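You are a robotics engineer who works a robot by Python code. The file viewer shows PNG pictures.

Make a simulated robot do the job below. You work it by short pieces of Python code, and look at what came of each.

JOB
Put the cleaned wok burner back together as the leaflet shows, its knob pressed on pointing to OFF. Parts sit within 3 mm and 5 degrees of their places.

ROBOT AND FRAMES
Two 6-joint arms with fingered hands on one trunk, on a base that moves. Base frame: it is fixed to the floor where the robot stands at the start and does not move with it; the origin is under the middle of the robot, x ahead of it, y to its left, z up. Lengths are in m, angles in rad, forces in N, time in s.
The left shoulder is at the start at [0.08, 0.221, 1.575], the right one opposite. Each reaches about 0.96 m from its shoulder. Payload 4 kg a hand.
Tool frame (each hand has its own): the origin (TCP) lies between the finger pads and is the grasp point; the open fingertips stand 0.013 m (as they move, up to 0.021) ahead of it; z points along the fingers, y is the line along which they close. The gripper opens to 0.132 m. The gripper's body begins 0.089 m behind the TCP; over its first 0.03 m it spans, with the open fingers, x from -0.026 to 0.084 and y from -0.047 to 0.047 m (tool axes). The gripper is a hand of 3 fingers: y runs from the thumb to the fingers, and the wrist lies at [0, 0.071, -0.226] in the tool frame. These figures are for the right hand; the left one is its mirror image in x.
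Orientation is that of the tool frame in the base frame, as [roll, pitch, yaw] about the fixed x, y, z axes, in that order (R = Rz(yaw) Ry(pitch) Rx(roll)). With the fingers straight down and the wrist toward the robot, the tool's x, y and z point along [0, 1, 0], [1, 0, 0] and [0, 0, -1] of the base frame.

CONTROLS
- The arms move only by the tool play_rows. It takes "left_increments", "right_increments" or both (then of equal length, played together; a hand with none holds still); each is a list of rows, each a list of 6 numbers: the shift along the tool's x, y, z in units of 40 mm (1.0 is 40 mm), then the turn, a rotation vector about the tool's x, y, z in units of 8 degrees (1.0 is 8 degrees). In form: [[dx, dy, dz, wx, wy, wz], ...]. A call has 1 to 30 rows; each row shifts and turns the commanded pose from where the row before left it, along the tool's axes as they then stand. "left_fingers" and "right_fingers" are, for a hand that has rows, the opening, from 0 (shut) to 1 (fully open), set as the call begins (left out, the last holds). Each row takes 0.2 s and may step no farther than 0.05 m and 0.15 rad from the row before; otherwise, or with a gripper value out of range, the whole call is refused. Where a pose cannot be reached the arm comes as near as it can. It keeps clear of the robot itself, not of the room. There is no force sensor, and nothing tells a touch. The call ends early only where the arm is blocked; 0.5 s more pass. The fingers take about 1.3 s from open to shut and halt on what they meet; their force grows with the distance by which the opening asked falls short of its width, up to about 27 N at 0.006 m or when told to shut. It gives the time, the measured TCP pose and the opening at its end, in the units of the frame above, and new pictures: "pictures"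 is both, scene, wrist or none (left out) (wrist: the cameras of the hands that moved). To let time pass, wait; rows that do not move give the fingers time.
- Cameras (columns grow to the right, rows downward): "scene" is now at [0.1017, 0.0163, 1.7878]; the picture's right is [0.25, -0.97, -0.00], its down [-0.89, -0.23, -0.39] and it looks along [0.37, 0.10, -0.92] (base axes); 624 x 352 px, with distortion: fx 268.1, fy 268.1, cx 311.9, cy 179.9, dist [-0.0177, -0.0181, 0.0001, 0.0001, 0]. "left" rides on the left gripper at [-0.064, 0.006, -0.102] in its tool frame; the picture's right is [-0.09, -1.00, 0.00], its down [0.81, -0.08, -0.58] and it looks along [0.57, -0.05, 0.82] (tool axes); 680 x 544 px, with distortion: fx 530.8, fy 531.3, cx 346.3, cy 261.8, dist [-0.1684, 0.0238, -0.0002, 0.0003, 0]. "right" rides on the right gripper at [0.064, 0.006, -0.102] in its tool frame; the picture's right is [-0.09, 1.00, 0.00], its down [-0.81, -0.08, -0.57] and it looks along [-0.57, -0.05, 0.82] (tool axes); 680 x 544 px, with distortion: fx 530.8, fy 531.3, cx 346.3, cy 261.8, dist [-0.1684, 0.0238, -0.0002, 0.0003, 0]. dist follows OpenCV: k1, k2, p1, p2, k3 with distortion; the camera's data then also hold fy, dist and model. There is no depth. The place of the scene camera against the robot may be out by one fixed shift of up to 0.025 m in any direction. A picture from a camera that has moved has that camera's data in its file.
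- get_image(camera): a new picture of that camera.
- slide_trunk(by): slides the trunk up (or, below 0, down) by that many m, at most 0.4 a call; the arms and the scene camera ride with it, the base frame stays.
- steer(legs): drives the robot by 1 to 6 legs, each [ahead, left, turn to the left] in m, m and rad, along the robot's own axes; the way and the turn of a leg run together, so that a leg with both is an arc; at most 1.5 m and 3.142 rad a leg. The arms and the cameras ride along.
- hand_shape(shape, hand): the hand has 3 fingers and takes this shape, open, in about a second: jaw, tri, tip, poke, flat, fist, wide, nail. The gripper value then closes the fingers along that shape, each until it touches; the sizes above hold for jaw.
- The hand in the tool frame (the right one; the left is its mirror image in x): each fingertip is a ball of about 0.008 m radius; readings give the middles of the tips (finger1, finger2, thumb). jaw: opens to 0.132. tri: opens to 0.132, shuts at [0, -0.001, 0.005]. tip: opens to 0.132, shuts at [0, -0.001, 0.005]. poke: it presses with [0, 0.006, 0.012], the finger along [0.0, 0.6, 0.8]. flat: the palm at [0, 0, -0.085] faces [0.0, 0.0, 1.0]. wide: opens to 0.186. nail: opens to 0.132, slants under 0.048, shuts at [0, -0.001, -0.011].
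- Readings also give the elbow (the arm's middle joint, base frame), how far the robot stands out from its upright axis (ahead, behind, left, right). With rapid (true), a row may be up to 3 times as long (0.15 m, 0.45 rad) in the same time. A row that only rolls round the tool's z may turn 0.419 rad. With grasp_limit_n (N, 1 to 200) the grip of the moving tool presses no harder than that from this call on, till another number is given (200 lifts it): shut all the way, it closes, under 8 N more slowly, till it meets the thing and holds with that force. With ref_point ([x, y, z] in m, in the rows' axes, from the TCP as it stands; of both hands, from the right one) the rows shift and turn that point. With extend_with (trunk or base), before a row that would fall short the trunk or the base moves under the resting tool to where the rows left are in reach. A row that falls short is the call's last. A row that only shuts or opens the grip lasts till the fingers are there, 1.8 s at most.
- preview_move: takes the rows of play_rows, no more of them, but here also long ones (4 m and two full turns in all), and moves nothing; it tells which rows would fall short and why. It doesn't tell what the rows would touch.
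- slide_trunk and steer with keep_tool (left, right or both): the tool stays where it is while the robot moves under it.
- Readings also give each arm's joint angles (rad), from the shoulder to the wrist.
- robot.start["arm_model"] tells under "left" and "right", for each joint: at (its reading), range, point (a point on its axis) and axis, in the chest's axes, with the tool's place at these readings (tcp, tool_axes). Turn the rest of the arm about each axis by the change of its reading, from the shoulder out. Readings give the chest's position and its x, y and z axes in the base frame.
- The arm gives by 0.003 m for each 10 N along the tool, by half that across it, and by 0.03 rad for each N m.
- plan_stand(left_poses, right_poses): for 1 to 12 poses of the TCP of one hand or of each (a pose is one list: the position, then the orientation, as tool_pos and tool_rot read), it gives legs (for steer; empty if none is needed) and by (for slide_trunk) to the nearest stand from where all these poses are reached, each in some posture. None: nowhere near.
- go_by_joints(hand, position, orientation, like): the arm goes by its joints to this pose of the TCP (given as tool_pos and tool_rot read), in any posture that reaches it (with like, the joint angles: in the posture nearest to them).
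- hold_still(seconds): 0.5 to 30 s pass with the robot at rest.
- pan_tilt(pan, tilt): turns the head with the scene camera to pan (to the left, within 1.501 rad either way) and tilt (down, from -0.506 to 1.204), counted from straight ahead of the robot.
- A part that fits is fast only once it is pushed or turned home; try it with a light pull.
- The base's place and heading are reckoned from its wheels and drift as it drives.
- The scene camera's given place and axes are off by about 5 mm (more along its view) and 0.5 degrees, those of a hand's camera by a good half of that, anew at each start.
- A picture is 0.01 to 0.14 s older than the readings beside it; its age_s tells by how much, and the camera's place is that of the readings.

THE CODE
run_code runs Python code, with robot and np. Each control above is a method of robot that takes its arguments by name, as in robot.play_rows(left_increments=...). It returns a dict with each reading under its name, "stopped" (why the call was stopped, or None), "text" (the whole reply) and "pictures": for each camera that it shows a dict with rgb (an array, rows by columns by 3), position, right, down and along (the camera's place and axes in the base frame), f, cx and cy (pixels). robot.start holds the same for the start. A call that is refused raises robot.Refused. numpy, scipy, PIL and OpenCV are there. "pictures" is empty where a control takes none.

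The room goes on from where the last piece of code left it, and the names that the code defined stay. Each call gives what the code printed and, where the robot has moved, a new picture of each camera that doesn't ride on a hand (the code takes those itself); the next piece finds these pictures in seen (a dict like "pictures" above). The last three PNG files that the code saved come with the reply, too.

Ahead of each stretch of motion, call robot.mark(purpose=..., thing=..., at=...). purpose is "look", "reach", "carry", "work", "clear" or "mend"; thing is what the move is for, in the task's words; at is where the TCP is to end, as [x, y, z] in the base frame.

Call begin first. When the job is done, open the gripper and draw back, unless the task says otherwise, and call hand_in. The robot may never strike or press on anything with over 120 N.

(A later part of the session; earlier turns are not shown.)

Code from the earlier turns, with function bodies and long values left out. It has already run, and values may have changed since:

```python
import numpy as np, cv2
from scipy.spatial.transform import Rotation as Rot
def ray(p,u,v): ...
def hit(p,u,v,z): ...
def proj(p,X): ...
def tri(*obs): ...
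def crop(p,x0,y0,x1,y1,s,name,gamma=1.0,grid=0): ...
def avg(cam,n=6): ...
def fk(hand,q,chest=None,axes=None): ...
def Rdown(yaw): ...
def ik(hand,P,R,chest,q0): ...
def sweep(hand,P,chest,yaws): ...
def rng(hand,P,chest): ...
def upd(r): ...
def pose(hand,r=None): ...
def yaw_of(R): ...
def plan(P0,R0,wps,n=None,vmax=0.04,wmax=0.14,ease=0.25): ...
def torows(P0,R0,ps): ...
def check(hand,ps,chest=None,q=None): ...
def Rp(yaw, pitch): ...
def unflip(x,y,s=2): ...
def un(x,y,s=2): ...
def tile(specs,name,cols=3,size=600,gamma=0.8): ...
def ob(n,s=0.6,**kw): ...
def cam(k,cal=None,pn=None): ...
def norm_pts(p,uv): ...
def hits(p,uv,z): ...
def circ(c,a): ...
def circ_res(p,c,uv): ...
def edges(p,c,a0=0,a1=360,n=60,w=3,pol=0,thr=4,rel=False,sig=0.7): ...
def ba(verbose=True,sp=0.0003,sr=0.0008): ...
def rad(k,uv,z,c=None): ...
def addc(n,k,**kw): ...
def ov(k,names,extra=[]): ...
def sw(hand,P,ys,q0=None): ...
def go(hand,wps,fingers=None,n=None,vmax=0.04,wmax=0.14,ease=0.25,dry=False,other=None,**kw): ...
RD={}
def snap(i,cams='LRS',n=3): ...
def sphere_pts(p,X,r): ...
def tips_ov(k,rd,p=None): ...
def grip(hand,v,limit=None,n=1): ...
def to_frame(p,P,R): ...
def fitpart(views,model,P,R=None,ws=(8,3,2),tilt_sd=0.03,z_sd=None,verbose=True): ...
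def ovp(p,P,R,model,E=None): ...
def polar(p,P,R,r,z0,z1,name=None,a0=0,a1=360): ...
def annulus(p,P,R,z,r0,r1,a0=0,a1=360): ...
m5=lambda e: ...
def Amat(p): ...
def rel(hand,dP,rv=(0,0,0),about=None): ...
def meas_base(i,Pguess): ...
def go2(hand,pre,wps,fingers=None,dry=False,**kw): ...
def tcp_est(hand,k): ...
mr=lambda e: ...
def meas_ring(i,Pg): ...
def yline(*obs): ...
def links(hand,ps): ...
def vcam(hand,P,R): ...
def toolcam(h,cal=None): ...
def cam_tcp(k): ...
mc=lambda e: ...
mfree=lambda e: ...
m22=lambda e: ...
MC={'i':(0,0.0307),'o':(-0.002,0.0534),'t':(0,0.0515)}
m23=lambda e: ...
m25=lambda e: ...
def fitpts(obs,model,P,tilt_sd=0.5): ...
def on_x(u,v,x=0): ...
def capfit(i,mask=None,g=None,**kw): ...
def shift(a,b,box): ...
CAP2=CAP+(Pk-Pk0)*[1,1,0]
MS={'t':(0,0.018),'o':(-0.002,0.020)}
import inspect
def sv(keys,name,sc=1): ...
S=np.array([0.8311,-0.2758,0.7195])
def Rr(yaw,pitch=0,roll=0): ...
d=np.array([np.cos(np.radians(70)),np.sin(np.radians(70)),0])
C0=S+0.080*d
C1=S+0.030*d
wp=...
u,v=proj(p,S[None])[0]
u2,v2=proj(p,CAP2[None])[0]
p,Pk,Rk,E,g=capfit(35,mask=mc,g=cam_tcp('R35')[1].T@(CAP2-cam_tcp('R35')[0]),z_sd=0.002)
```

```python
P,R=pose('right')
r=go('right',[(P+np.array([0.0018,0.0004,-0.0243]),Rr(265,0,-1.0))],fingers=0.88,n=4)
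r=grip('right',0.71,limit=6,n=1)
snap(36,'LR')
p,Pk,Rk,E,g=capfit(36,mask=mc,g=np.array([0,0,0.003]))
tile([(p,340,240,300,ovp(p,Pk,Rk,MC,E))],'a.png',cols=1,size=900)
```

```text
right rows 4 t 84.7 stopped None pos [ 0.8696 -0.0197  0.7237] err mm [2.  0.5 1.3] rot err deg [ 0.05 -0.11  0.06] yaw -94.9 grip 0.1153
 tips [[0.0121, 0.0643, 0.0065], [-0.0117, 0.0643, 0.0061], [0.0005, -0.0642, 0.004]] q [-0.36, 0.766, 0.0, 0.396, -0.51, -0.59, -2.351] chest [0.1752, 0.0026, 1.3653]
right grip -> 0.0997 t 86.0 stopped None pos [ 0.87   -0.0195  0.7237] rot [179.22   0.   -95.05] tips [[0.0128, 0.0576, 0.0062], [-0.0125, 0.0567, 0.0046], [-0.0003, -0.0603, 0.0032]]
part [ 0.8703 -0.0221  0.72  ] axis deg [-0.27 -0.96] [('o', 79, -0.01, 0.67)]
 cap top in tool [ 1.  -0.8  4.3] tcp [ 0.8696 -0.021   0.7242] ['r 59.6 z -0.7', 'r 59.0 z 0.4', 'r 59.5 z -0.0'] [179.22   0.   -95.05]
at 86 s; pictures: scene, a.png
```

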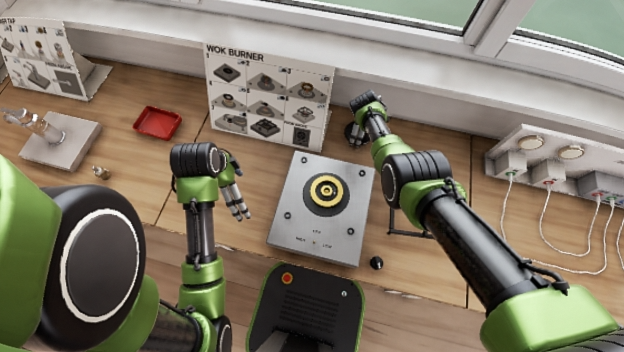

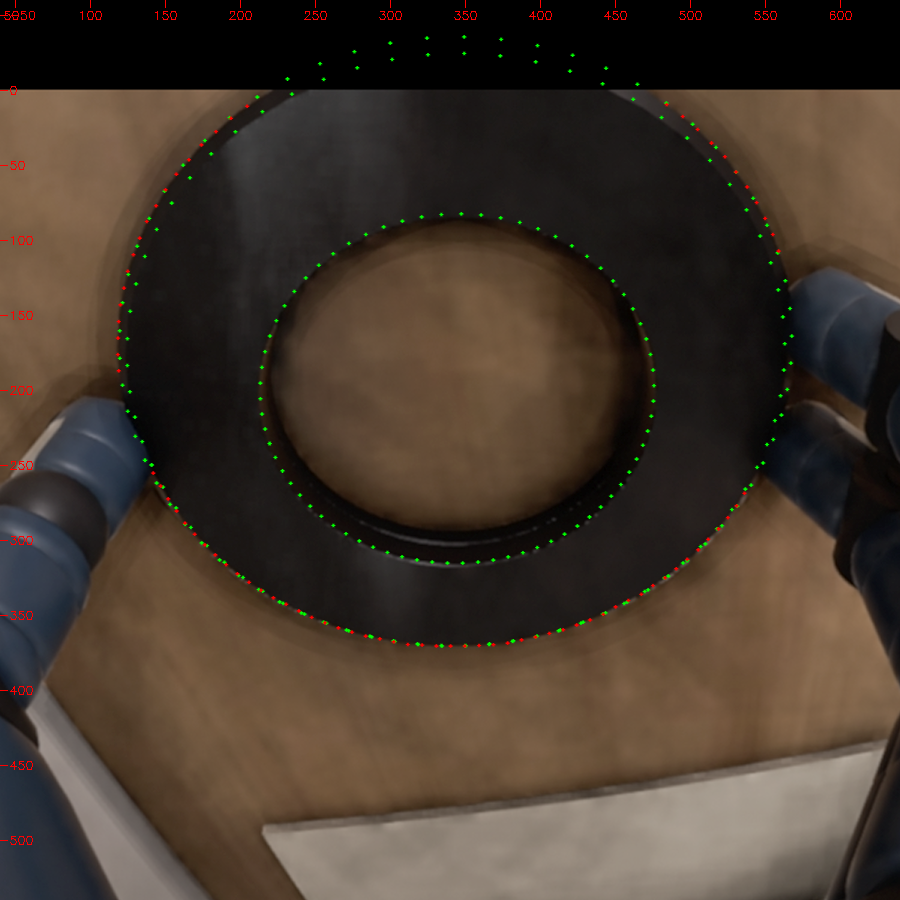

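```python
C0=S+0.081*d
robot.mark(purpose='mend',thing='ring cap',at=[float(C0[0]),float(C0[1]),0.722])
r=go('right',[([C0[0],C0[1],0.7222],Rr(250,0,-1.0))],vmax=0.02,ease=0.3)
snap(37,'RS')
p,Pk,Rk,E,g=capfit(37,mask=mc,g=np.array([0,0,0.003]))
tile([(p,340,240,300,ovp(p,Pk,Rk,MC,E)+ovp(p,S,np.eye(3),MS))],'a.png',cols=1,size=900)
```

```text
right rows 11 t 88.7 stopped None pos [ 0.8581 -0.1996  0.7221] err mm [-0.7  0.1 -0.1] rot err deg [-0.04 -0.28  0.16] yaw -109.8 grip 0.0997
 tips [[0.0118, 0.0582, 0.006], [-0.0125, 0.0567, 0.0046], [0.0006, -0.0592, 0.0047]] q [-0.082, 0.508, 0.0, 0.859, -0.386, -0.763, -2.519] chest [0.175, 0.0017, 1.3665]
part [ 0.8567 -0.2012  0.7198] axis deg [-0.5  -0.75] [('o', 77, -0.08, 0.62)]
 cap top in tool [ 0.9 -0.2  4.2] tcp [ 0.8569 -0.2003  0.724 ] ['r 59.4 z -0.6', 'r 58.4 z 0.4', 'r 59.0 z -1.6'] [ 179.28    0.06 -109.84]
at 89 s; pictures: scene, a.png
```

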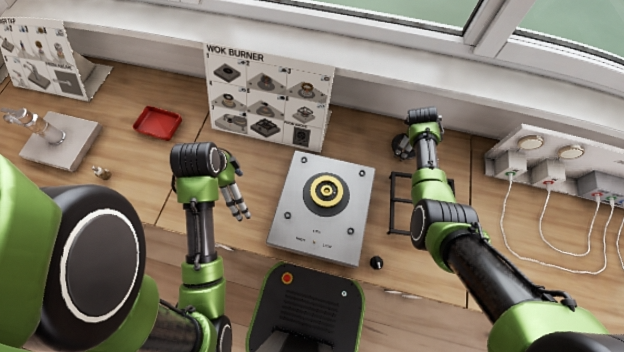

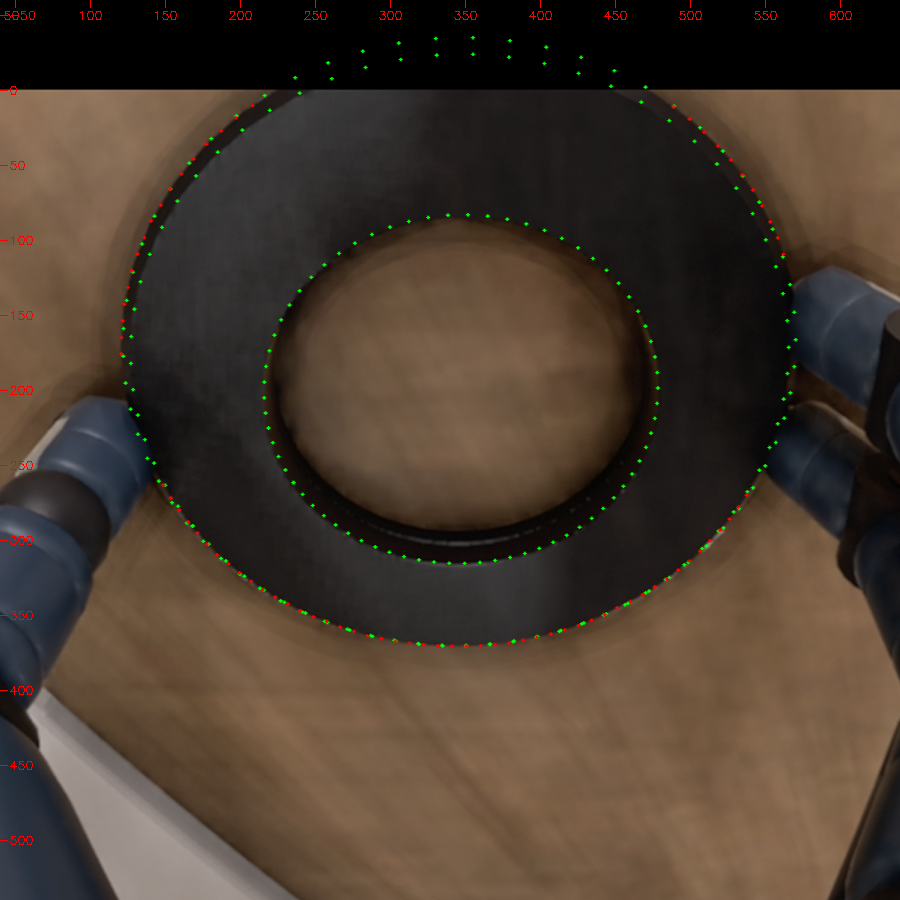

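```python
P,R=pose('right')
prof=[(0,1.0,.8),(.5,2.5,2.2),(2,4.3,4.0),(5,6.0,5.9),(9,7.4,7.4),(14,8.3,8.3),(20,8.5,8.3),(26,8.5,8.3),(32,8.5,8.3),(38,8.5,8.3),(43,8.5,8.3),(47,8.3,8.3),(49.5,7.8,8.3),(50,7.2,8.3)]
ps=[(P-d*s*1e-3+np.array([0,0,h*1e-3]),R@Rot.from_euler('y',np.radians(f)).as_matrix()) for s,h,f in prof]
robot.mark(purpose='mend',thing='ring cap',at=[float(x) for x in ps[-1][0]])
r=upd(robot.play_rows(right_increments=torows(P,R,ps)))
print(r['time'],r['stopped'],r['right_tool_pos'],ps[-1][0],r['right_grip_width'],r['right_fingertips'])
snap(38,'R',n=2)
p,Pk,Rk,E,g=capfit(38,mask=mc,g=np.array([0,0,0.005]),R=Rot.from_rotvec(np.radians(8.3)*R[:,1]).as_matrix(),tilt_sd=1.0)
tile([(p,340,240,300,ovp(p,Pk,Rk,MC,E)+ovp(p,S,np.eye(3),MS))],'a.png',cols=1,size=900)
```

```text
91.8 None [0.8397, -0.2475, 0.729] [ 0.84099899 -0.24658463  0.7293    ] 0.0944 [[0.0124, 0.054, 0.0061], [-0.0115, 0.0558, 0.0039], [0.0, -0.0552, 0.0042]]
part [ 0.8609 -0.2387  0.7199] axis deg [26.66 13.04] [('o', 21, -0.01, 1.01)]
 cap top in tool [-17.4 -17.8   5.4] tcp [ 0.8388 -0.2482  0.7284] ['r 71.0 z -31.5', 'r 69.7 z -24.3', 'r 40.2 z 9.2'] [ 178.3    -8.31 -109.49]
at 92 s; pictures: scene, a.png
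```

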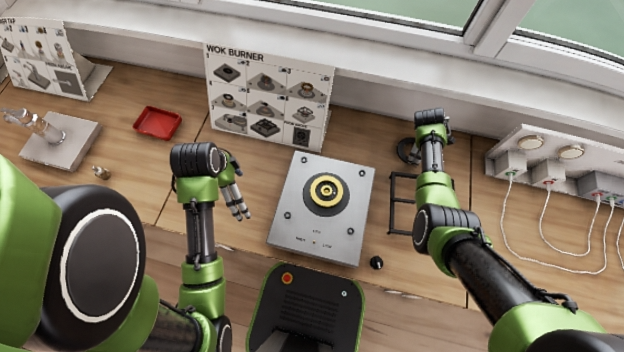

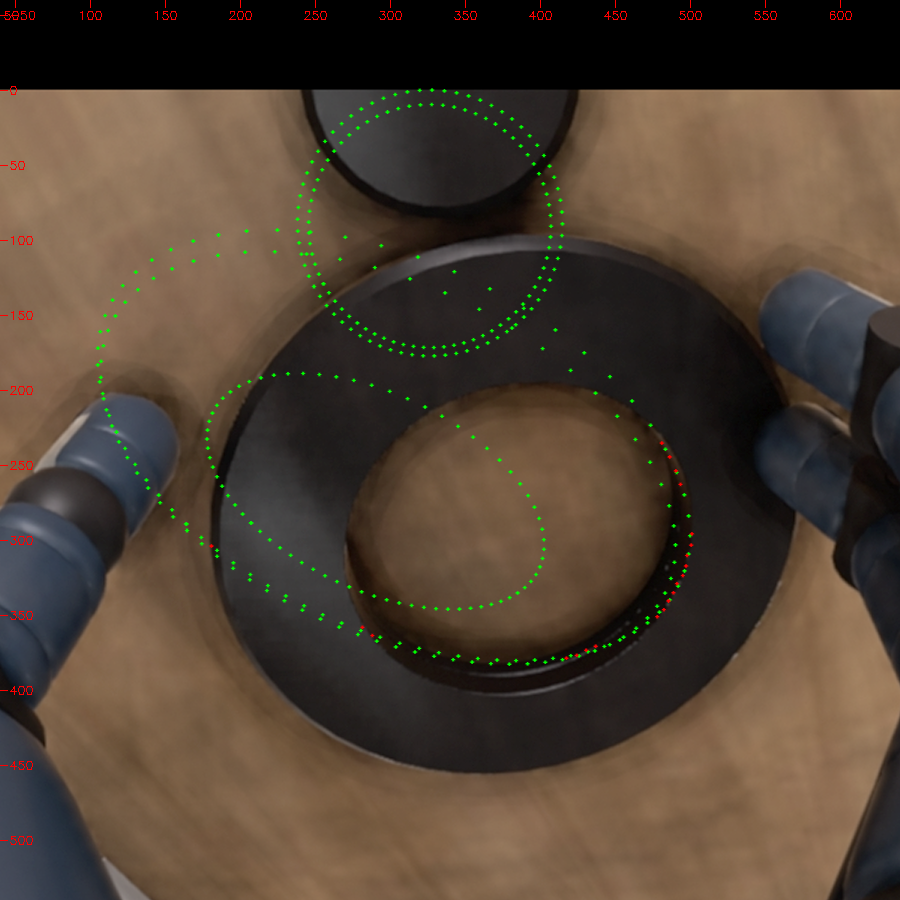

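```python
p=cam('R38')
c0=hit(p,378,285,0.7195);print(c0)
Pk,Rk,E=fitpart([(p,[('o',dict(n=120,pol=1,thr=2))],lambda e:(e[:,0]<540)|(e[:,1]>300))],MC,c0,ws=(14,8,3,2),z_sd=0.002)
CAP3=Pk.copy()
s0=hit(p,332,-5,0.7195);print(s0)
Ps,Rs,Es=fitpart([(p,[('o',dict(n=120,pol=1,thr=2))],None)],MS,s0,ws=(14,8,3,2),z_sd=0.0005)
S2=Ps.copy()
tile([(p,340,240,300,ovp(p,Pk,Rk,MC,E)+ovp(p,Ps,Rs,MS,Es))],'a.png',cols=1,size=900)
for i in sorted(RD):
    r=RD[i]
    if 'right_fingertips' in r: print(i,r['time'],r['right_shape'],r['right_tool_pos'],np.degrees(r['right_tool_rot']).round(1),r['right_grip_width'],r['right_fingertips'],'| L',r['left_grip_width'],r['left_fingertips'] if r['left_grip_width']<0.125 else '')
sv(['R21','R22'],'b.png')
```

```text
[ 0.84031381 -0.22637346  0.7195    ]
part [ 0.8406 -0.2232  0.7211] axis deg [-5.88 -4.63] [('o', 83, -0.04, 0.8)]
[ 0.82089943 -0.29412986  0.7195    ]
part [ 0.8204 -0.2946  0.7195] axis deg [-0.  0.] [('o', 41, -0.0, 0.14)]
4 12.6 jaw [0.6202, -0.2084, 0.9193] [-179.9    0.1 -105.1] 0.1319 [[0.0112, 0.0744, 0.0044], [-0.0118, 0.0741, 0.0048], [0.0001, -0.0747, 0.0041]] | L 0.0594 [[-0.0117, 0.0366, 0.0056], [0.013, 0.037, 0.0046], [0.0002, -0.039, 0.0039]]
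5 16.5 jaw [0.6215, -0.2091, 0.9199] [-179.9    0.1 -105.1] 0.1319 [[0.0112, 0.0744, 0.0044], [-0.0118, 0.0741, 0.0048], [0.0001, -0.0747, 0.0041]] | L 0.0282 [[-0.0121, 0.0158, 0.004], [0.0114, 0.0168, 0.0054], [0.0001, -0.0263, 0.0027]]
6 21.1 jaw [0.6215, -0.2096, 0.9197] [-179.9    0.1 -105.1] 0.1319 [[0.0112, 0.0744, 0.0044], [-0.0118, 0.0741, 0.0048], [0.0001, -0.0747, 0.0041]] | L 0.0281 [[-0.0114, 0.0162, 0.0048], [0.0114, 0.0168, 0.0054], [0.0004, -0.025, 0.0028]]
7 22.1 jaw [0.6215, -0.2096, 0.9197] [-179.9    0.1 -105.1] 0.1319 [[0.0112, 0.0744, 0.0044], [-0.0118, 0.0741, 0.0048], [0.0001, -0.0747, 0.0041]] | L 0.0281 [[-0.0114, 0.0162, 0.0048], [0.0114, 0.0168, 0.0054], [0.0004, -0.025, 0.0028]]
8 23.6 jaw [0.6215, -0.2096, 0.9198] [-179.9    0.1 -105.1] 0.1319 [[0.0112, 0.0744, 0.0044], [-0.0118, 0.0741, 0.0048], [0.0001, -0.0747, 0.0041]] | L 0.0275 [[-0.0119, 0.0155, 0.0042], [0.0122, 0.0162, 0.0039], [0.0002, -0.0267, 0.0039]]
9 24.6 jaw [0.6213, -0.2092, 0.92] [-179.9    0.1 -105.1] 0.1319 [[0.0112, 0.0744, 0.0044], [-0.0118, 0.0741, 0.0048], [0.0001, -0.0747, 0.0041]] | L 0.027 [[-0.012, 0.0151, 0.0051], [0.0122, 0.0162, 0.0039], [0.0002, -0.0267, 0.0039]]
10 29.8 jaw [0.6212, -0.2094, 0.9199] [-179.9    0.1 -105.1] 0.1319 [[0.0112, 0.0744, 0.0044], [-0.0118, 0.0741, 0.0048], [0.0001, -0.0747, 0.0041]] | L 0.1259 
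11 33.0 jaw [0.6213, -0.2093, 0.9199] [-179.9    0.1 -105.1] 0.1319 [[0.0112, 0.0744, 0.0044], [-0.0118, 0.0741, 0.0048], [0.0001, -0.0747, 0.0041]] | L 0.0945 [[-0.0118, 0.0552, 0.0043], [0.0117, 0.0551, 0.0071], [-0.0003, -0.0558, 0.0039]]
12 36.5 jaw [0.62, -0.2093, 0.9202] [-179.9    0.1 -105.1] 0.1319 [[0.0112, 0.0744, 0.0044], [-0.0118, 0.0741, 0.0048], [0.0001, -0.0747, 0.0041]] | L 0.0917 [[-0.012, 0.0538, 0.0048], [0.0114, 0.0538, 0.0063], [-0.0005, -0.0535, 0.0038]]
13 38.1 jaw [0.6198, -0.2092, 0.9204] [-179.9    0.1 -105.1] 0.1319 [[0.0112, 0.0744, 0.0044], [-0.0118, 0.0741, 0.0048], [0.0001, -0.0747, 0.0041]] | L 0.0913 [[-0.012, 0.0538, 0.0048], [0.0114, 0.0538, 0.0063], [-0.0005, -0.0535, 0.0038]]
14 42.8 jaw [0.8267, -0.0099, 0.7615] [-180.     0.  -100.1] 0.1319 [[0.0112, 0.0744, 0.0044], [-0.0118, 0.0741, 0.0048], [0.0001, -0.0747, 0.0041]] | L 0.131 
15 44.3 jaw [0.824, -0.0119, 0.7236] [-180.     0.1  -99.6] 0.1319 [[0.0112, 0.0744, 0.0044], [-0.0118, 0.0741, 0.0048], [0.0001, -0.0747, 0.0041]] | L 0.131 
16 45.7 jaw [0.8255, -0.0101, 0.7239] [179.8   0.1 -99.6] 0.1003 [[0.0119, 0.059, 0.0049], [-0.0116, 0.0602, 0.0052], [0.0008, -0.059, 0.0038]] | L 0.131 
17 47.0 jaw [0.8247, -0.0105, 0.7423] [180.    0.2 -99.6] 0.0566 [[0.0118, 0.0384, 0.0047], [-0.0121, 0.0386, 0.005], [0.0001, -0.0366, 0.004]] | L 0.131 
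18 47.0 jaw [0.8247, -0.0105, 0.7423] [180.    0.2 -99.6] 0.0566 [[0.0118, 0.0384, 0.0047], [-0.0121, 0.0386, 0.005], [0.0001, -0.0366, 0.004]] | L 0.131 
19 51.3 jaw [0.825, -0.0117, 0.7217] [179.7  -0.2 -99.7] 0.1229 [[0.0122, 0.0686, 0.0046], [-0.0114, 0.0689, 0.0046], [0.0002, -0.0707, 0.0041]] | L 0.131 
20 52.8 jaw [0.8271, -0.0098, 0.723] [179.6  -0.2 -99.7] 0.1002 [[0.0122, 0.0594, 0.006], [-0.0117, 0.06, 0.0049], [0.0007, -0.0602, 0.0042]] | L 0.131 
21 54.3 jaw [0.8254, -0.0117, 0.7293] [179.3  -0.2 -99.8] 0.0341 [[0.0116, 0.02, 0.0026], [-0.0119, 0.0205, 0.0019], [0.0002, -0.0148, -0.0009]] | L 0.131 
22 54.3 jaw [0.8254, -0.0117, 0.7293] [179.3  -0.2 -99.8] 0.0341 [[0.0116, 0.02, 0.0026], [-0.0119, 0.0205, 0.0019], [0.0002, -0.0148, -0.0009]] | L 0.131 
23 62.8 nail [0.8235, -0.0091, 0.749] [ 179.9   -0.1 -100.2] 0.038 [[0.0117, 0.0268, -0.0111], [-0.0126, 0.0273, -0.0111], [-0.0006, -0.0278, -0.0118]] | L 0.131 
24 64.6 nail [0.8228, -0.0095, 0.7073] [-179.7    0.1  -99.8] 0.0387 [[0.0117, 0.0268, -0.0111], [-0.0126, 0.0273, -0.0111], [0.0002, -0.0269, -0.0123]] | L 0.131 
25 65.4 nail [0.8244, -0.0086, 0.7082] [-179.3    0.2  -99.9] 0.0239 [[0.0115, 0.0186, -0.011], [-0.0118, 0.0195, -0.0105], [0.0002, -0.0206, -0.0127]] | L 0.131 
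26 67.0 nail [0.8208, -0.0093, 0.723] [-179.9    0.1  -99.8] 0.0163 [[0.012, 0.015, -0.0123], [-0.0121, 0.0135, -0.0114], [0.0006, -0.0148, -0.0152]] | L 0.131 
27 67.0 nail [0.8208, -0.0093, 0.723] [-179.9    0.1  -99.8] 0.0163 [[0.012, 0.015, -0.0123], [-0.0121, 0.0135, -0.0114], [0.0006, -0.0148, -0.0152]] | L 0.131 
28 71.5 jaw [0.8632, -0.0165, 0.7512] [179.6  -0.1 -98.2] 0.1305 [[0.0121, 0.0741, 0.0058], [-0.012, 0.073, 0.0063], [0.0002, -0.0723, 0.005]] | L 0.131 
29 73.1 jaw [0.8637, -0.0174, 0.7235] [179.3   0.  -95.1] 0.115 [[0.0117, 0.0643, 0.0065], [-0.012, 0.0648, 0.0049], [0.0002, -0.0674, 0.0035]] | L 0.131 
30 74.1 jaw [0.8646, -0.015, 0.7224] [179.3   0.  -95.1] 0.1037 [[0.0117, 0.0592, 0.006], [-0.0118, 0.0587, 0.0063], [-0.0001, -0.06, 0.004]] | L 0.131 
31 75.5 jaw [0.8625, -0.0175, 0.729] [178.8   0.1 -95. ] 0.1037 [[0.0116, 0.0581, 0.006], [-0.012, 0.058, 0.0054], [0.0004, -0.0591, 0.0051]] | L 0.131 
32 77.0 jaw [0.8627, -0.0175, 0.7291] [178.8   0.1 -95. ] 0.1037 [[0.0116, 0.0581, 0.006], [-0.012, 0.058, 0.0054], [0.0004, -0.0591, 0.0051]] | L 0.131 
33 80.9 jaw [0.5845, 0.0406, 0.8236] [179.3  -0.2 -95.1] 0.0932 [[0.0122, 0.054, 0.0039], [-0.0113, 0.054, 0.0054], [0.0006, -0.056, 0.0038]] | L 0.131 
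34 80.9 jaw [0.5845, 0.0406, 0.8236] [179.3  -0.2 -95.1] 0.0932 [[0.0122, 0.054, 0.0039], [-0.0113, 0.054, 0.0054], [0.0006, -0.056, 0.0038]] | L 0.131 
35 83.4 jaw [0.8658, -0.0206, 0.7467] [179.   -0.3 -94.9] 0.1316 [[0.012, 0.0744, 0.0064], [-0.0117, 0.0738, 0.0046], [0.0002, -0.0755, 0.0044]] | L 0.131 
36 86.0 jaw [0.87, -0.0195, 0.7237] [179.2   0.  -95.1] 0.0997 [[0.0128, 0.0576, 0.0062], [-0.0125, 0.0567, 0.0046], [-0.0003, -0.0603, 0.0032]] | L 0.131 
37 88.7 jaw [0.8581, -0.1996, 0.7221] [ 179.3    0.1 -109.8] 0.0997 [[0.0118, 0.0582, 0.006], [-0.0125, 0.0567, 0.0046], [0.0006, -0.0592, 0.0047]] | L 0.131 
38 91.8 jaw [0.8397, -0.2475, 0.729] [ 178.3   -8.3 -109.5] 0.0944 [[0.0124, 0.054, 0.0061], [-0.0115, 0.0558, 0.0039], [0.0, -0.0552, 0.0042]] | L 0.131
at 92 s; pictures: a.png, b.png
```

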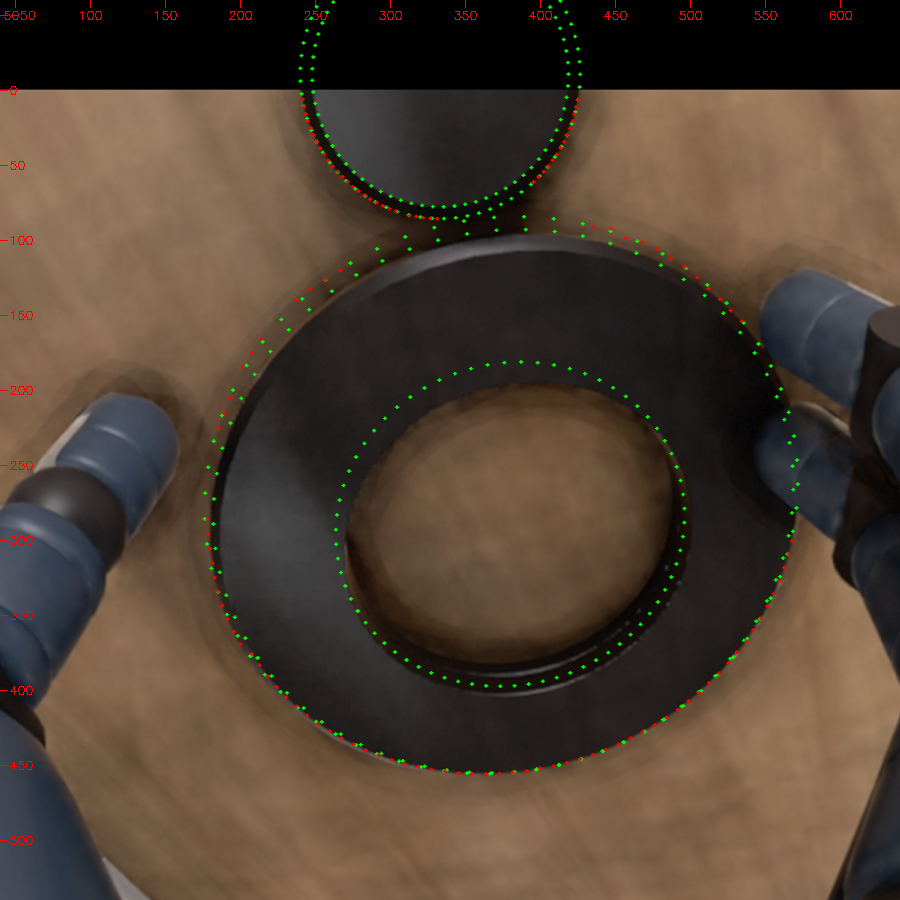

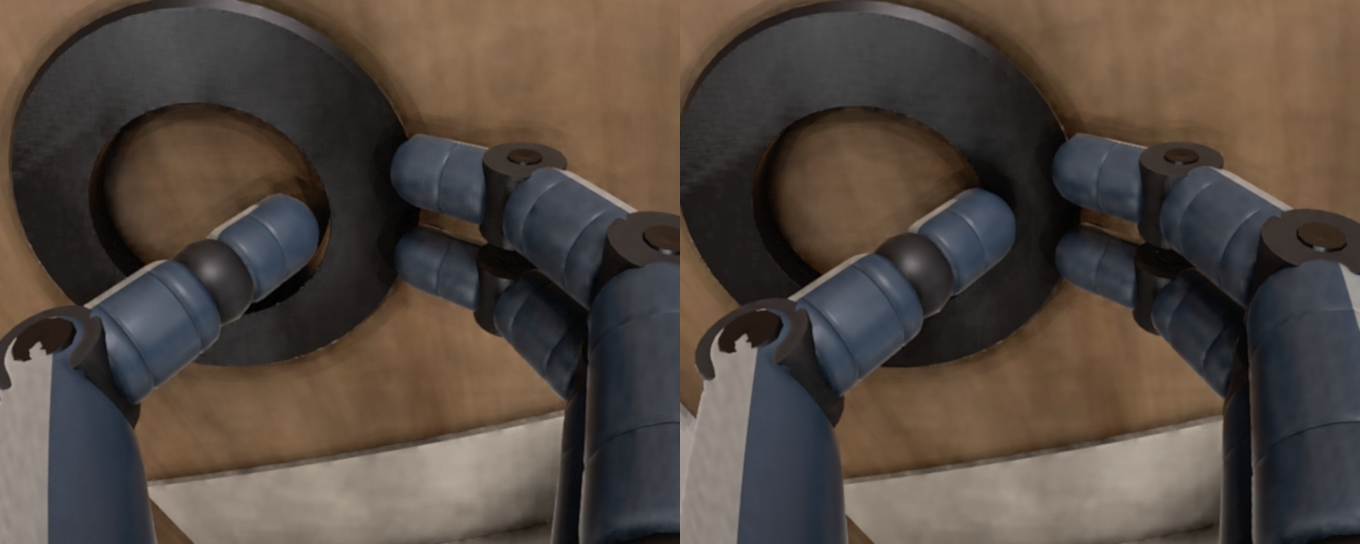

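```python
import linecache
ks=[k for k in linecache.cache if 'piece' in k or k.startswith('<')]
print(go.__code__.co_filename, len(ks), ks[:3])
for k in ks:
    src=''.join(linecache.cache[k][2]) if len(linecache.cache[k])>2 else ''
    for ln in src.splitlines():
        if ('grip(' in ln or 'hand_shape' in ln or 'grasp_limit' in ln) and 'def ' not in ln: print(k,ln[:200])
c0=hit(p,378,285,0.7195)
Pk,Rk,E=fitpart([(p,[('o',dict(n=120,pol=1,thr=2))],lambda e:((e[:,0]<540)&(e[:,1]>200))|(e[:,1]>300))],MC,c0,ws=(6,3,2),z_sd=0.001,tilt_sd=0.003)
CAP3=Pk.copy()
tile([(p,340,240,300,ovp(p,Pk,Rk,MC,E)+ovp(p,Ps,Rs,MS,Es))],'a.png',cols=1,size=900)
```

```text
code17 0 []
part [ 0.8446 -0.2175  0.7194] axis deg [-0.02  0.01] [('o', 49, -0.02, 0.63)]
at 92 s; pictures: a.png
```

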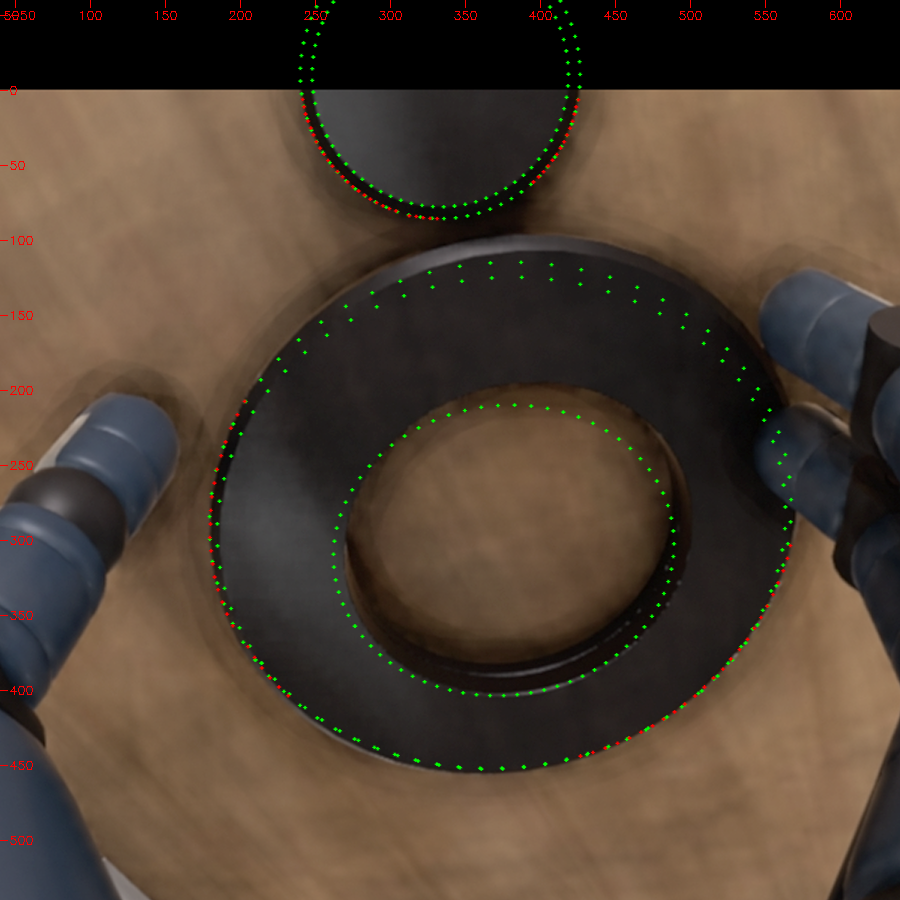

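```python
ks=[k for k in linecache.cache if k.startswith('code')]
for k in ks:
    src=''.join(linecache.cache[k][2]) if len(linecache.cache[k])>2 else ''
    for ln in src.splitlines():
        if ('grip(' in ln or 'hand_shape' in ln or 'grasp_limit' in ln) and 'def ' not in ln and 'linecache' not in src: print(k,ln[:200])
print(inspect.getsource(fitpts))
def t2p(x,y,u=340,v=240,h=300,size=900): return (u+(x-size/2)*2*h/size, v+(y-size/2)*2*h/size)
o=[t2p(*q) for q in [(530,234),(400,260),(300,335),(230,440),(211,540),(245,660),(350,745),(480,773),(620,745),(730,665),(792,545),(700,280)]]
ii=[t2p(*q) for q in [(535,381),(420,415),(346,540),(400,660),(500,694),(620,655),(691,530),(640,415)]]
print(fitpts([(p,'o',np.array(o)),(p,'i',np.array(ii))],MC,c0))
```

```text
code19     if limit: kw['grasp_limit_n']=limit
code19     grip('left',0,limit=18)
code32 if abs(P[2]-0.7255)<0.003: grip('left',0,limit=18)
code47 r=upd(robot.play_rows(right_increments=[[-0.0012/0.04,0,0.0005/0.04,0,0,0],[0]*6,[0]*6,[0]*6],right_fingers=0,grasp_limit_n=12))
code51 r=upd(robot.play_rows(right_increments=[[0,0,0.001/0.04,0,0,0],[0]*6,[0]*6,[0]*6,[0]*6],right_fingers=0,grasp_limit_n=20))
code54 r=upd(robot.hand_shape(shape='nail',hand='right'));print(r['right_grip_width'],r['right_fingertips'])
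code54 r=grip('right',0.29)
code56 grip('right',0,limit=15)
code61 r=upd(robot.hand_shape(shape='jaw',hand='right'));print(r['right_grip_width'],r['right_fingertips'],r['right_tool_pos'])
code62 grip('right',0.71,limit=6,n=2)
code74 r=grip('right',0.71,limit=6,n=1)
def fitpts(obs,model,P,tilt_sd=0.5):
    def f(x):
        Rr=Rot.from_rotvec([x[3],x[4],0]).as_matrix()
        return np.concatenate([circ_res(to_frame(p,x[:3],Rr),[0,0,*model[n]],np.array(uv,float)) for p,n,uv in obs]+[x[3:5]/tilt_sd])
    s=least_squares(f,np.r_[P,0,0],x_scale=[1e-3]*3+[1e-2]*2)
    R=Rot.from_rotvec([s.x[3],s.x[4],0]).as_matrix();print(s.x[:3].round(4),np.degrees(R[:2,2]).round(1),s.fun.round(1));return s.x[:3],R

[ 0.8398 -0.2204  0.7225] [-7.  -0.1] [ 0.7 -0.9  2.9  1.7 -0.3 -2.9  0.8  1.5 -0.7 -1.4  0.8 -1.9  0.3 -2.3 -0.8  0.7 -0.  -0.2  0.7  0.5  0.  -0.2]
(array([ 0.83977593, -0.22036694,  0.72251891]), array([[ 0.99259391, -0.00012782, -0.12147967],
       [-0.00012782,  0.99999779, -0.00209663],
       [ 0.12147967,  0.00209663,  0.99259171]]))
at 92 s; pictures: none, as the robot has not moved
```

```python
t=toolcam('R')
def bp(u,v,x):
    o=np.array(t['position']);X=hit(t,u,v,0.0);dv=X-o
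    return o+dv*(x-o[0])/dv[0]
print('jaw .034 DIP',bp(525,157,0.021).round(4),'PIP',bp(660,237,0.022).round(4))
print('nail .024 DIP',bp(555,172,0.021).round(4))
sv(['R23','R24','L24'],'a.png')
sv(['L25','L26','L23'],'b.png')
```

```text
jaw .034 DIP [ 0.021   0.0343 -0.0151] PIP [ 0.022   0.045  -0.0454]
nail .024 DIP [ 0.021   0.0376 -0.0219]
at 92 s; pictures: none, as the robot has not moved
```

View /workdir/runs/start0/a.png

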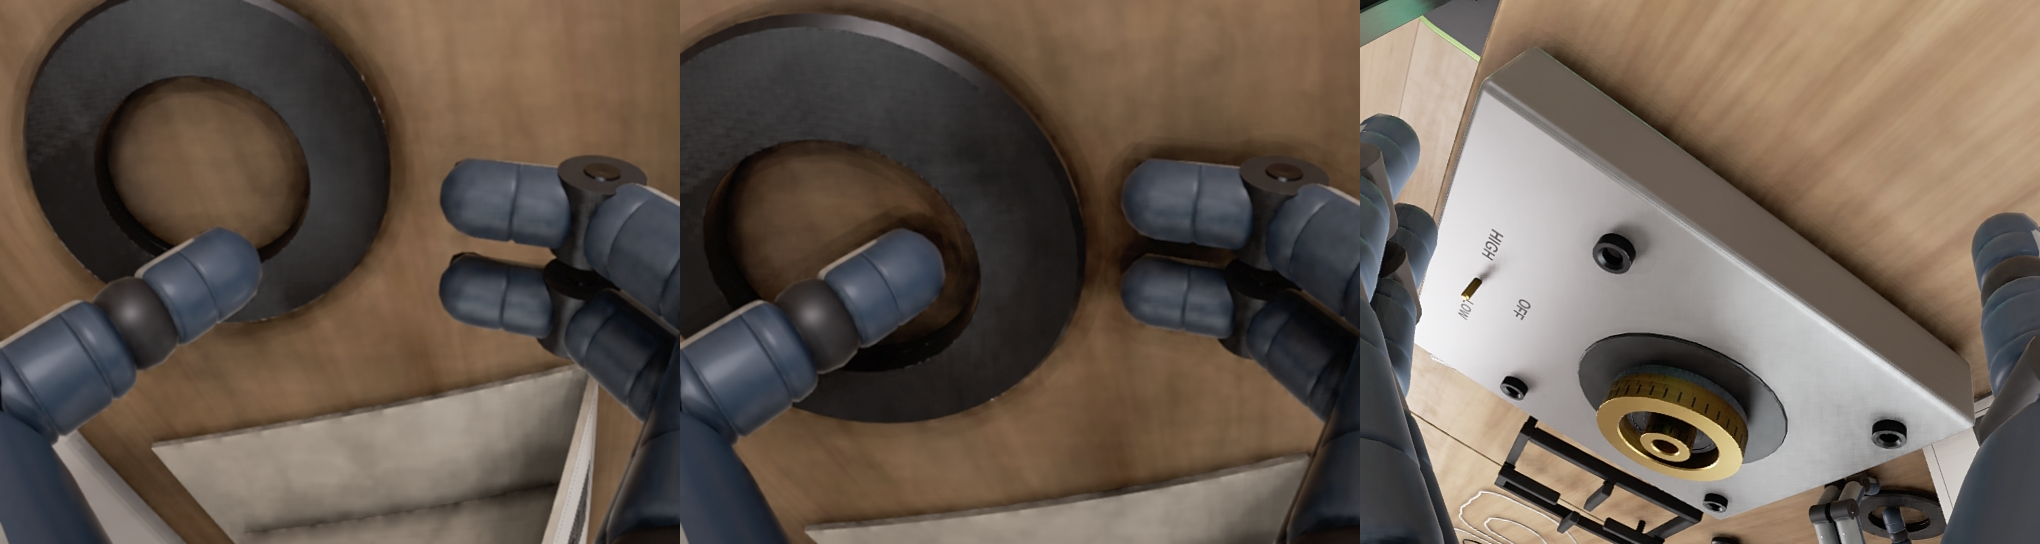

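View /workdir/runs/start0/b.png

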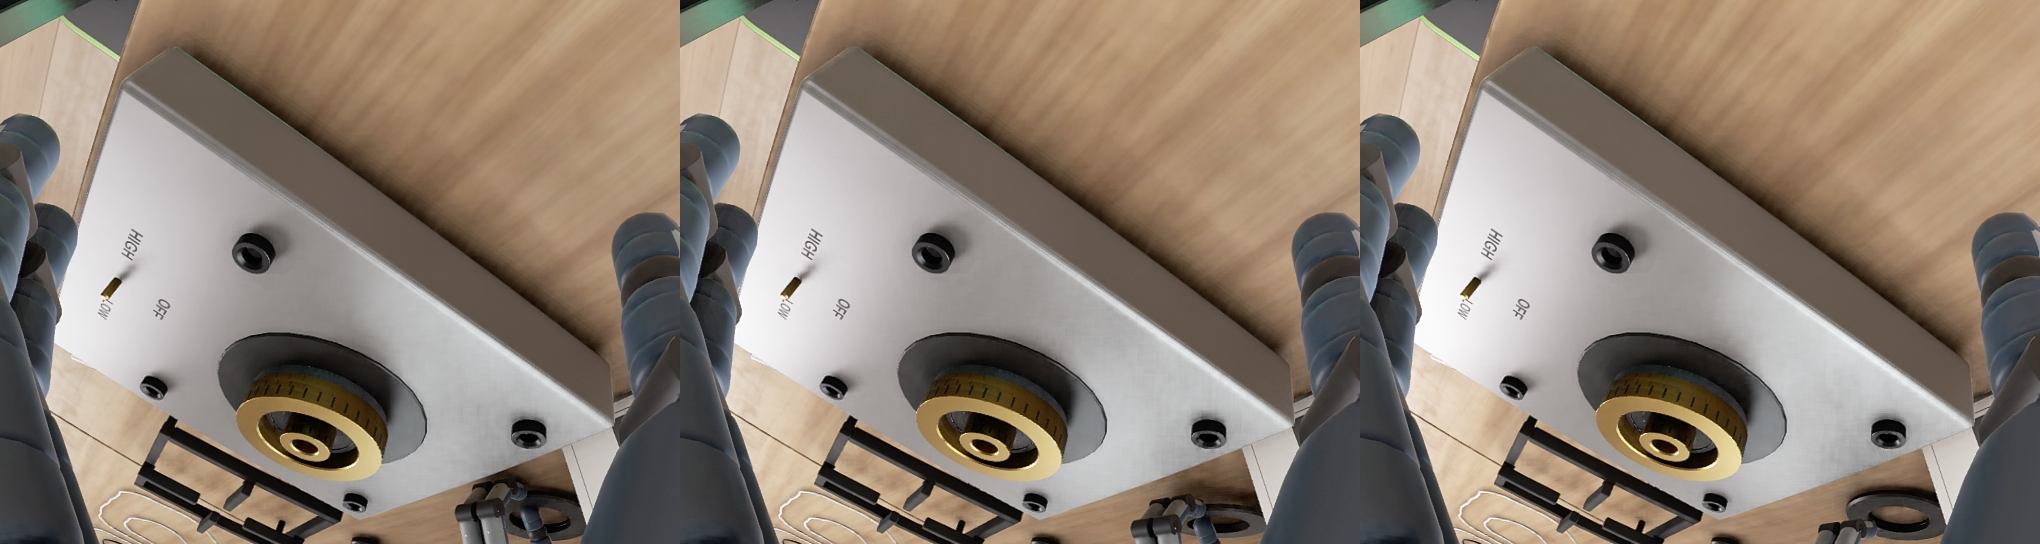

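```python
CAP3=np.array([0.841,-0.2198,0.7195])
def dirv(a): return np.array([np.cos(np.radians(a)),np.sin(np.radians(a)),0.])
YB=232
T=CAP3+0.0407*dirv(YB+90);T[2]=0.742
P,R=pose('right')
wp=[(P+np.array([0.002,0.001,0.012]),Rr(248,5,-1)),(T,Rr(YB,0,-1.0))]
go('right',wp+[([T[0],T[1],0.7065],Rr(YB,0,-1.5))],dry=True)
for i in [24,25]: capfit(i,mask=lambda e:(e[:,1]<150)|((e[:,1]>330)&(e[:,0]>170)),g=np.array([0,-0.0415,-0.012]))
```

```text
right 0 [ 0.841 -0.247  0.741] -112 [-0.03  0.46  0.    0.97 -0.43 -0.87 -2.58] 0.0
right 3 [ 0.873 -0.245  0.731] -128 [-0.03  0.62  0.    0.68 -0.57 -0.83 -2.17] 0.0
right 4 [ 0.873 -0.245  0.706] -128 [-0.02  0.71  0.    0.43 -0.65 -0.71 -2.04] 0.0
5 every row is in reach
right fingertips at the last pose, as now bent (base frame): [[0.824, -0.221, 0.701], [0.837, -0.2, 0.702], [0.917, -0.278, 0.701]]
part [ 0.8632 -0.017   0.7213] axis deg [-0.89  0.16] [('o', 40, -0.02, 0.48)]
 cap top in tool [ -0.1 -41.5 -12.9] tcp [ 0.8223 -0.01    0.7081] ['r 69.4 z -1.2', 'r 70.0 z -1.1', 'r 14.6 z -0.5'] [-179.68    0.11  -99.81]
part [ 0.866  -0.0179  0.7204] axis deg [-1.2 -0.3] [('o', 41, -0.01, 0.54)]
 cap top in tool [  0.8 -41.5 -12. ] tcp [ 0.8254 -0.0101  0.708 ] ['r 61.1 z -0.4', 'r 62.3 z -1.0', 'r 20.9 z 0.9'] [-179.34    0.23  -99.87]
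at 92 s; pictures: scene
```

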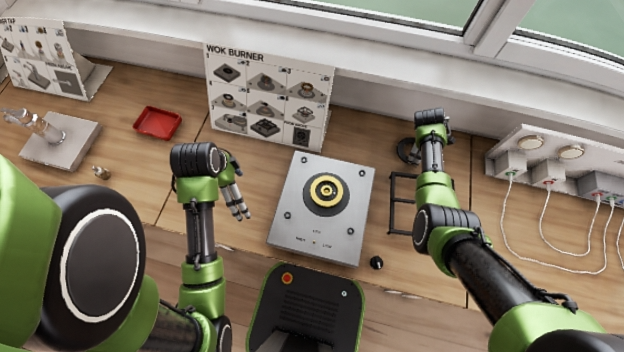

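```python
YB=215
T=CAP3+0.0407*dirv(YB+90);T[2]=0.738
P,R=pose('right')
wp=[(P+np.array([0.001,0.001,0.011]),Rr(246,6,-1)),(T,Rr(YB,0,-1.0))]
ps=go('right',wp+[([T[0],T[1],0.7065],Rr(YB,0,-1.5))],dry=True)
robot.mark(purpose='mend',thing='ring cap',at=[float(T[0]),float(T[1]),0.7075])
r=go('right',wp,fingers=1.0,vmax=0.012,wmax=0.12)
r=upd(robot.hand_shape(shape='nail',hand='right'))
r=grip('right',0.29,limit=15)
snap(39,'RS')
p=cam('R39');Pc,Rc=cam_tcp('R39')
tile([(p,340,272,340,ovp(p,CAP3,np.eye(3),MC)+ovp(p,S2,np.eye(3),MS))],'a.png',cols=1,size=900)
```

```text
right 0 [ 0.84  -0.247  0.738] -113 [-0.04  0.47  0.    0.95 -0.47 -0.88 -2.55] 0.0
right 3 [ 0.858 -0.251  0.739] -134 [-0.04  0.58  0.    0.78 -0.62 -0.96 -2.09] 0.0
right 6 [ 0.864 -0.253  0.706] -145 [-0.03  0.8   0.    0.26 -0.79 -0.82 -1.67] 0.0
7 every row is in reach
right fingertips at the last pose, as now bent (base frame): [[0.824, -0.215, 0.701], [0.843, -0.2, 0.702], [0.896, -0.298, 0.701]]
right rows 6 t 93.5 stopped None pos [ 0.8631 -0.2532  0.7377] err mm [-1.2 -0.1 -0.3] rot err deg [-0.12 -0.22  0.04] yaw -145.0 grip 0.1306
 tips [[0.0119, 0.0746, 0.0047], [-0.0126, 0.0744, 0.0043], [-0.0005, -0.0755, 0.0039]] q [-0.04, 0.616, 0.0, 0.719, -0.667, -1.026, -1.878] chest [0.1753, 0.0003, 1.3658]
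right grip -> 0.0388 t 96.3 stopped None pos [ 0.8629 -0.2531  0.7378] rot [ 179.28    0.23 -144.84] tips [[0.0118, 0.0278, -0.0109], [-0.0118, 0.0272, -0.0114], [0.0004, -0.029, -0.0113]]
at 96 s; pictures: scene, a.png
```

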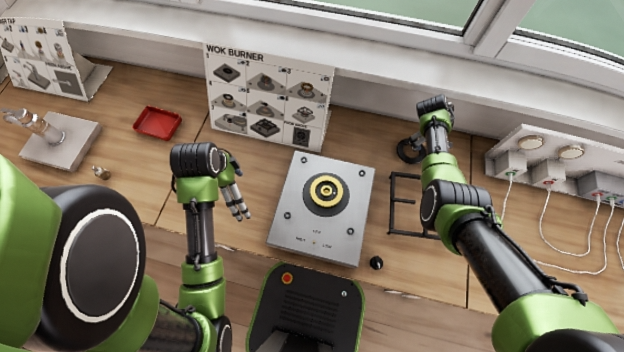

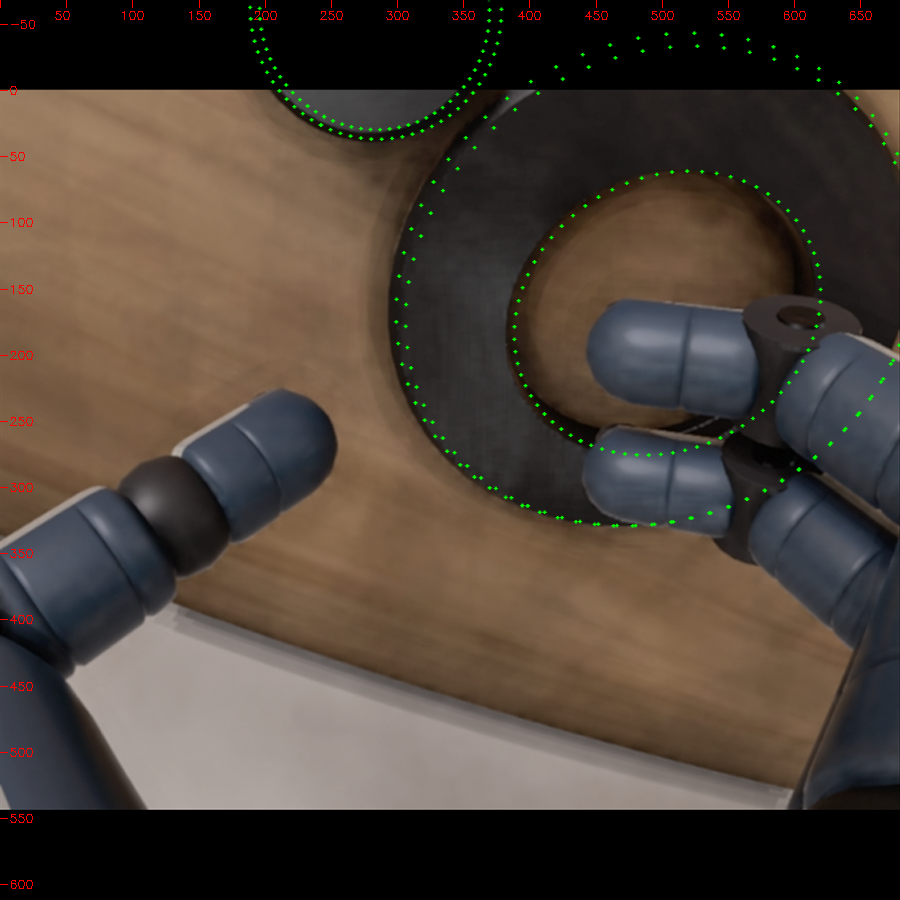

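```python
mk=lambda e:((e[:,0]<430)&(e[:,1]>70))|((e[:,0]>620)&(e[:,1]<70))
p,Pk,Rk,E,g=capfit(39,mask=mk,g=Rc.T@(CAP3-Pc),z_sd=0.0007,tilt_sd=0.004)
CAP3=Pk.copy()
tile([(p,440,200,220,ovp(p,Pk,Rk,MC,E)+ovp(p,S2,np.eye(3),MS))],'a.png',cols=1,size=900)
print(Pc,pose('right')[0])
```

```text
part [ 0.8418 -0.2212  0.7197] axis deg [0.02 0.04] [('o', 42, -0.1, 0.44)]
 cap top in tool [-0.8 39.4 18.3] tcp [ 0.8639 -0.2541  0.7374] ['r 17.6 z 29.0', 'r 16.7 z 29.6', 'r 68.9 z 28.5'] [ 179.28    0.23 -144.84]
[ 0.86390907 -0.25409957  0.73744347] [ 0.8629 -0.2531  0.7378]
at 96 s; pictures: a.png
```

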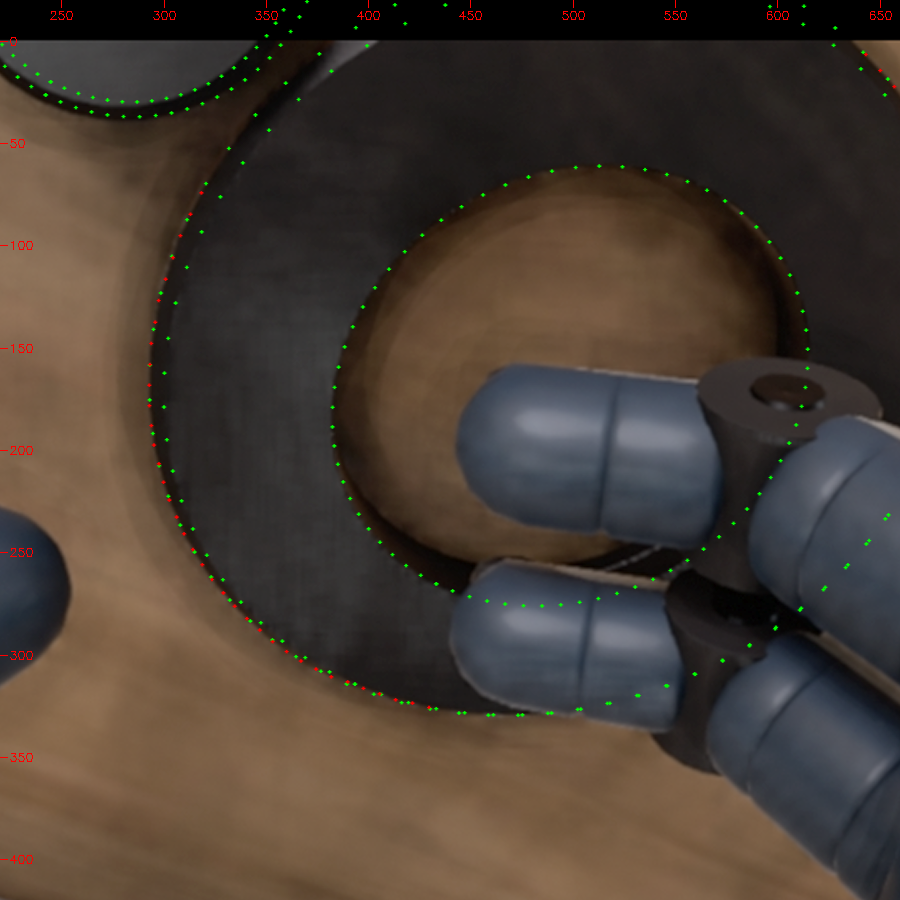

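```python
r=upd(robot.slide_trunk(by=-0.027));print(r['time'],r['stopped'],r['right_tool_pos'],r['left_tool_pos'],r['chest position'])
snap(40,'R')
Pc,Rc=cam_tcp('R40')
mk=lambda e:((e[:,0]<430)&(e[:,1]>70)&((e[:,1]<200)|(e[:,0]>275)))
p,Pk,Rk,E,g=capfit(40,mask=mk,g=Rc.T@(CAP3-Pc),z_sd=0.0007,tilt_sd=0.004)
tile([(p,400,230,280,ovp(p,Pk,Rk,MC,E)+ovp(p,S2,np.eye(3),MS))],'a.png',cols=1,size=900)
```

```text
97.4 None [0.8646, -0.2529, 0.7104] [0.491, 0.2663, 0.8407] [0.1752, 0.0001, 1.3386]
part [ 0.8413 -0.2197  0.719 ] axis deg [0.04 0.03] [('o', 37, -0.09, 0.35)]
 cap top in tool [-0.7 40.  -8.5] tcp [ 0.8637 -0.2526  0.7098] ['r 18.2 z 2.0', 'r 16.9 z 2.7', 'r 68.9 z 2.0'] [ 179.28    0.23 -144.84]
at 97 s; pictures: scene, a.png
```

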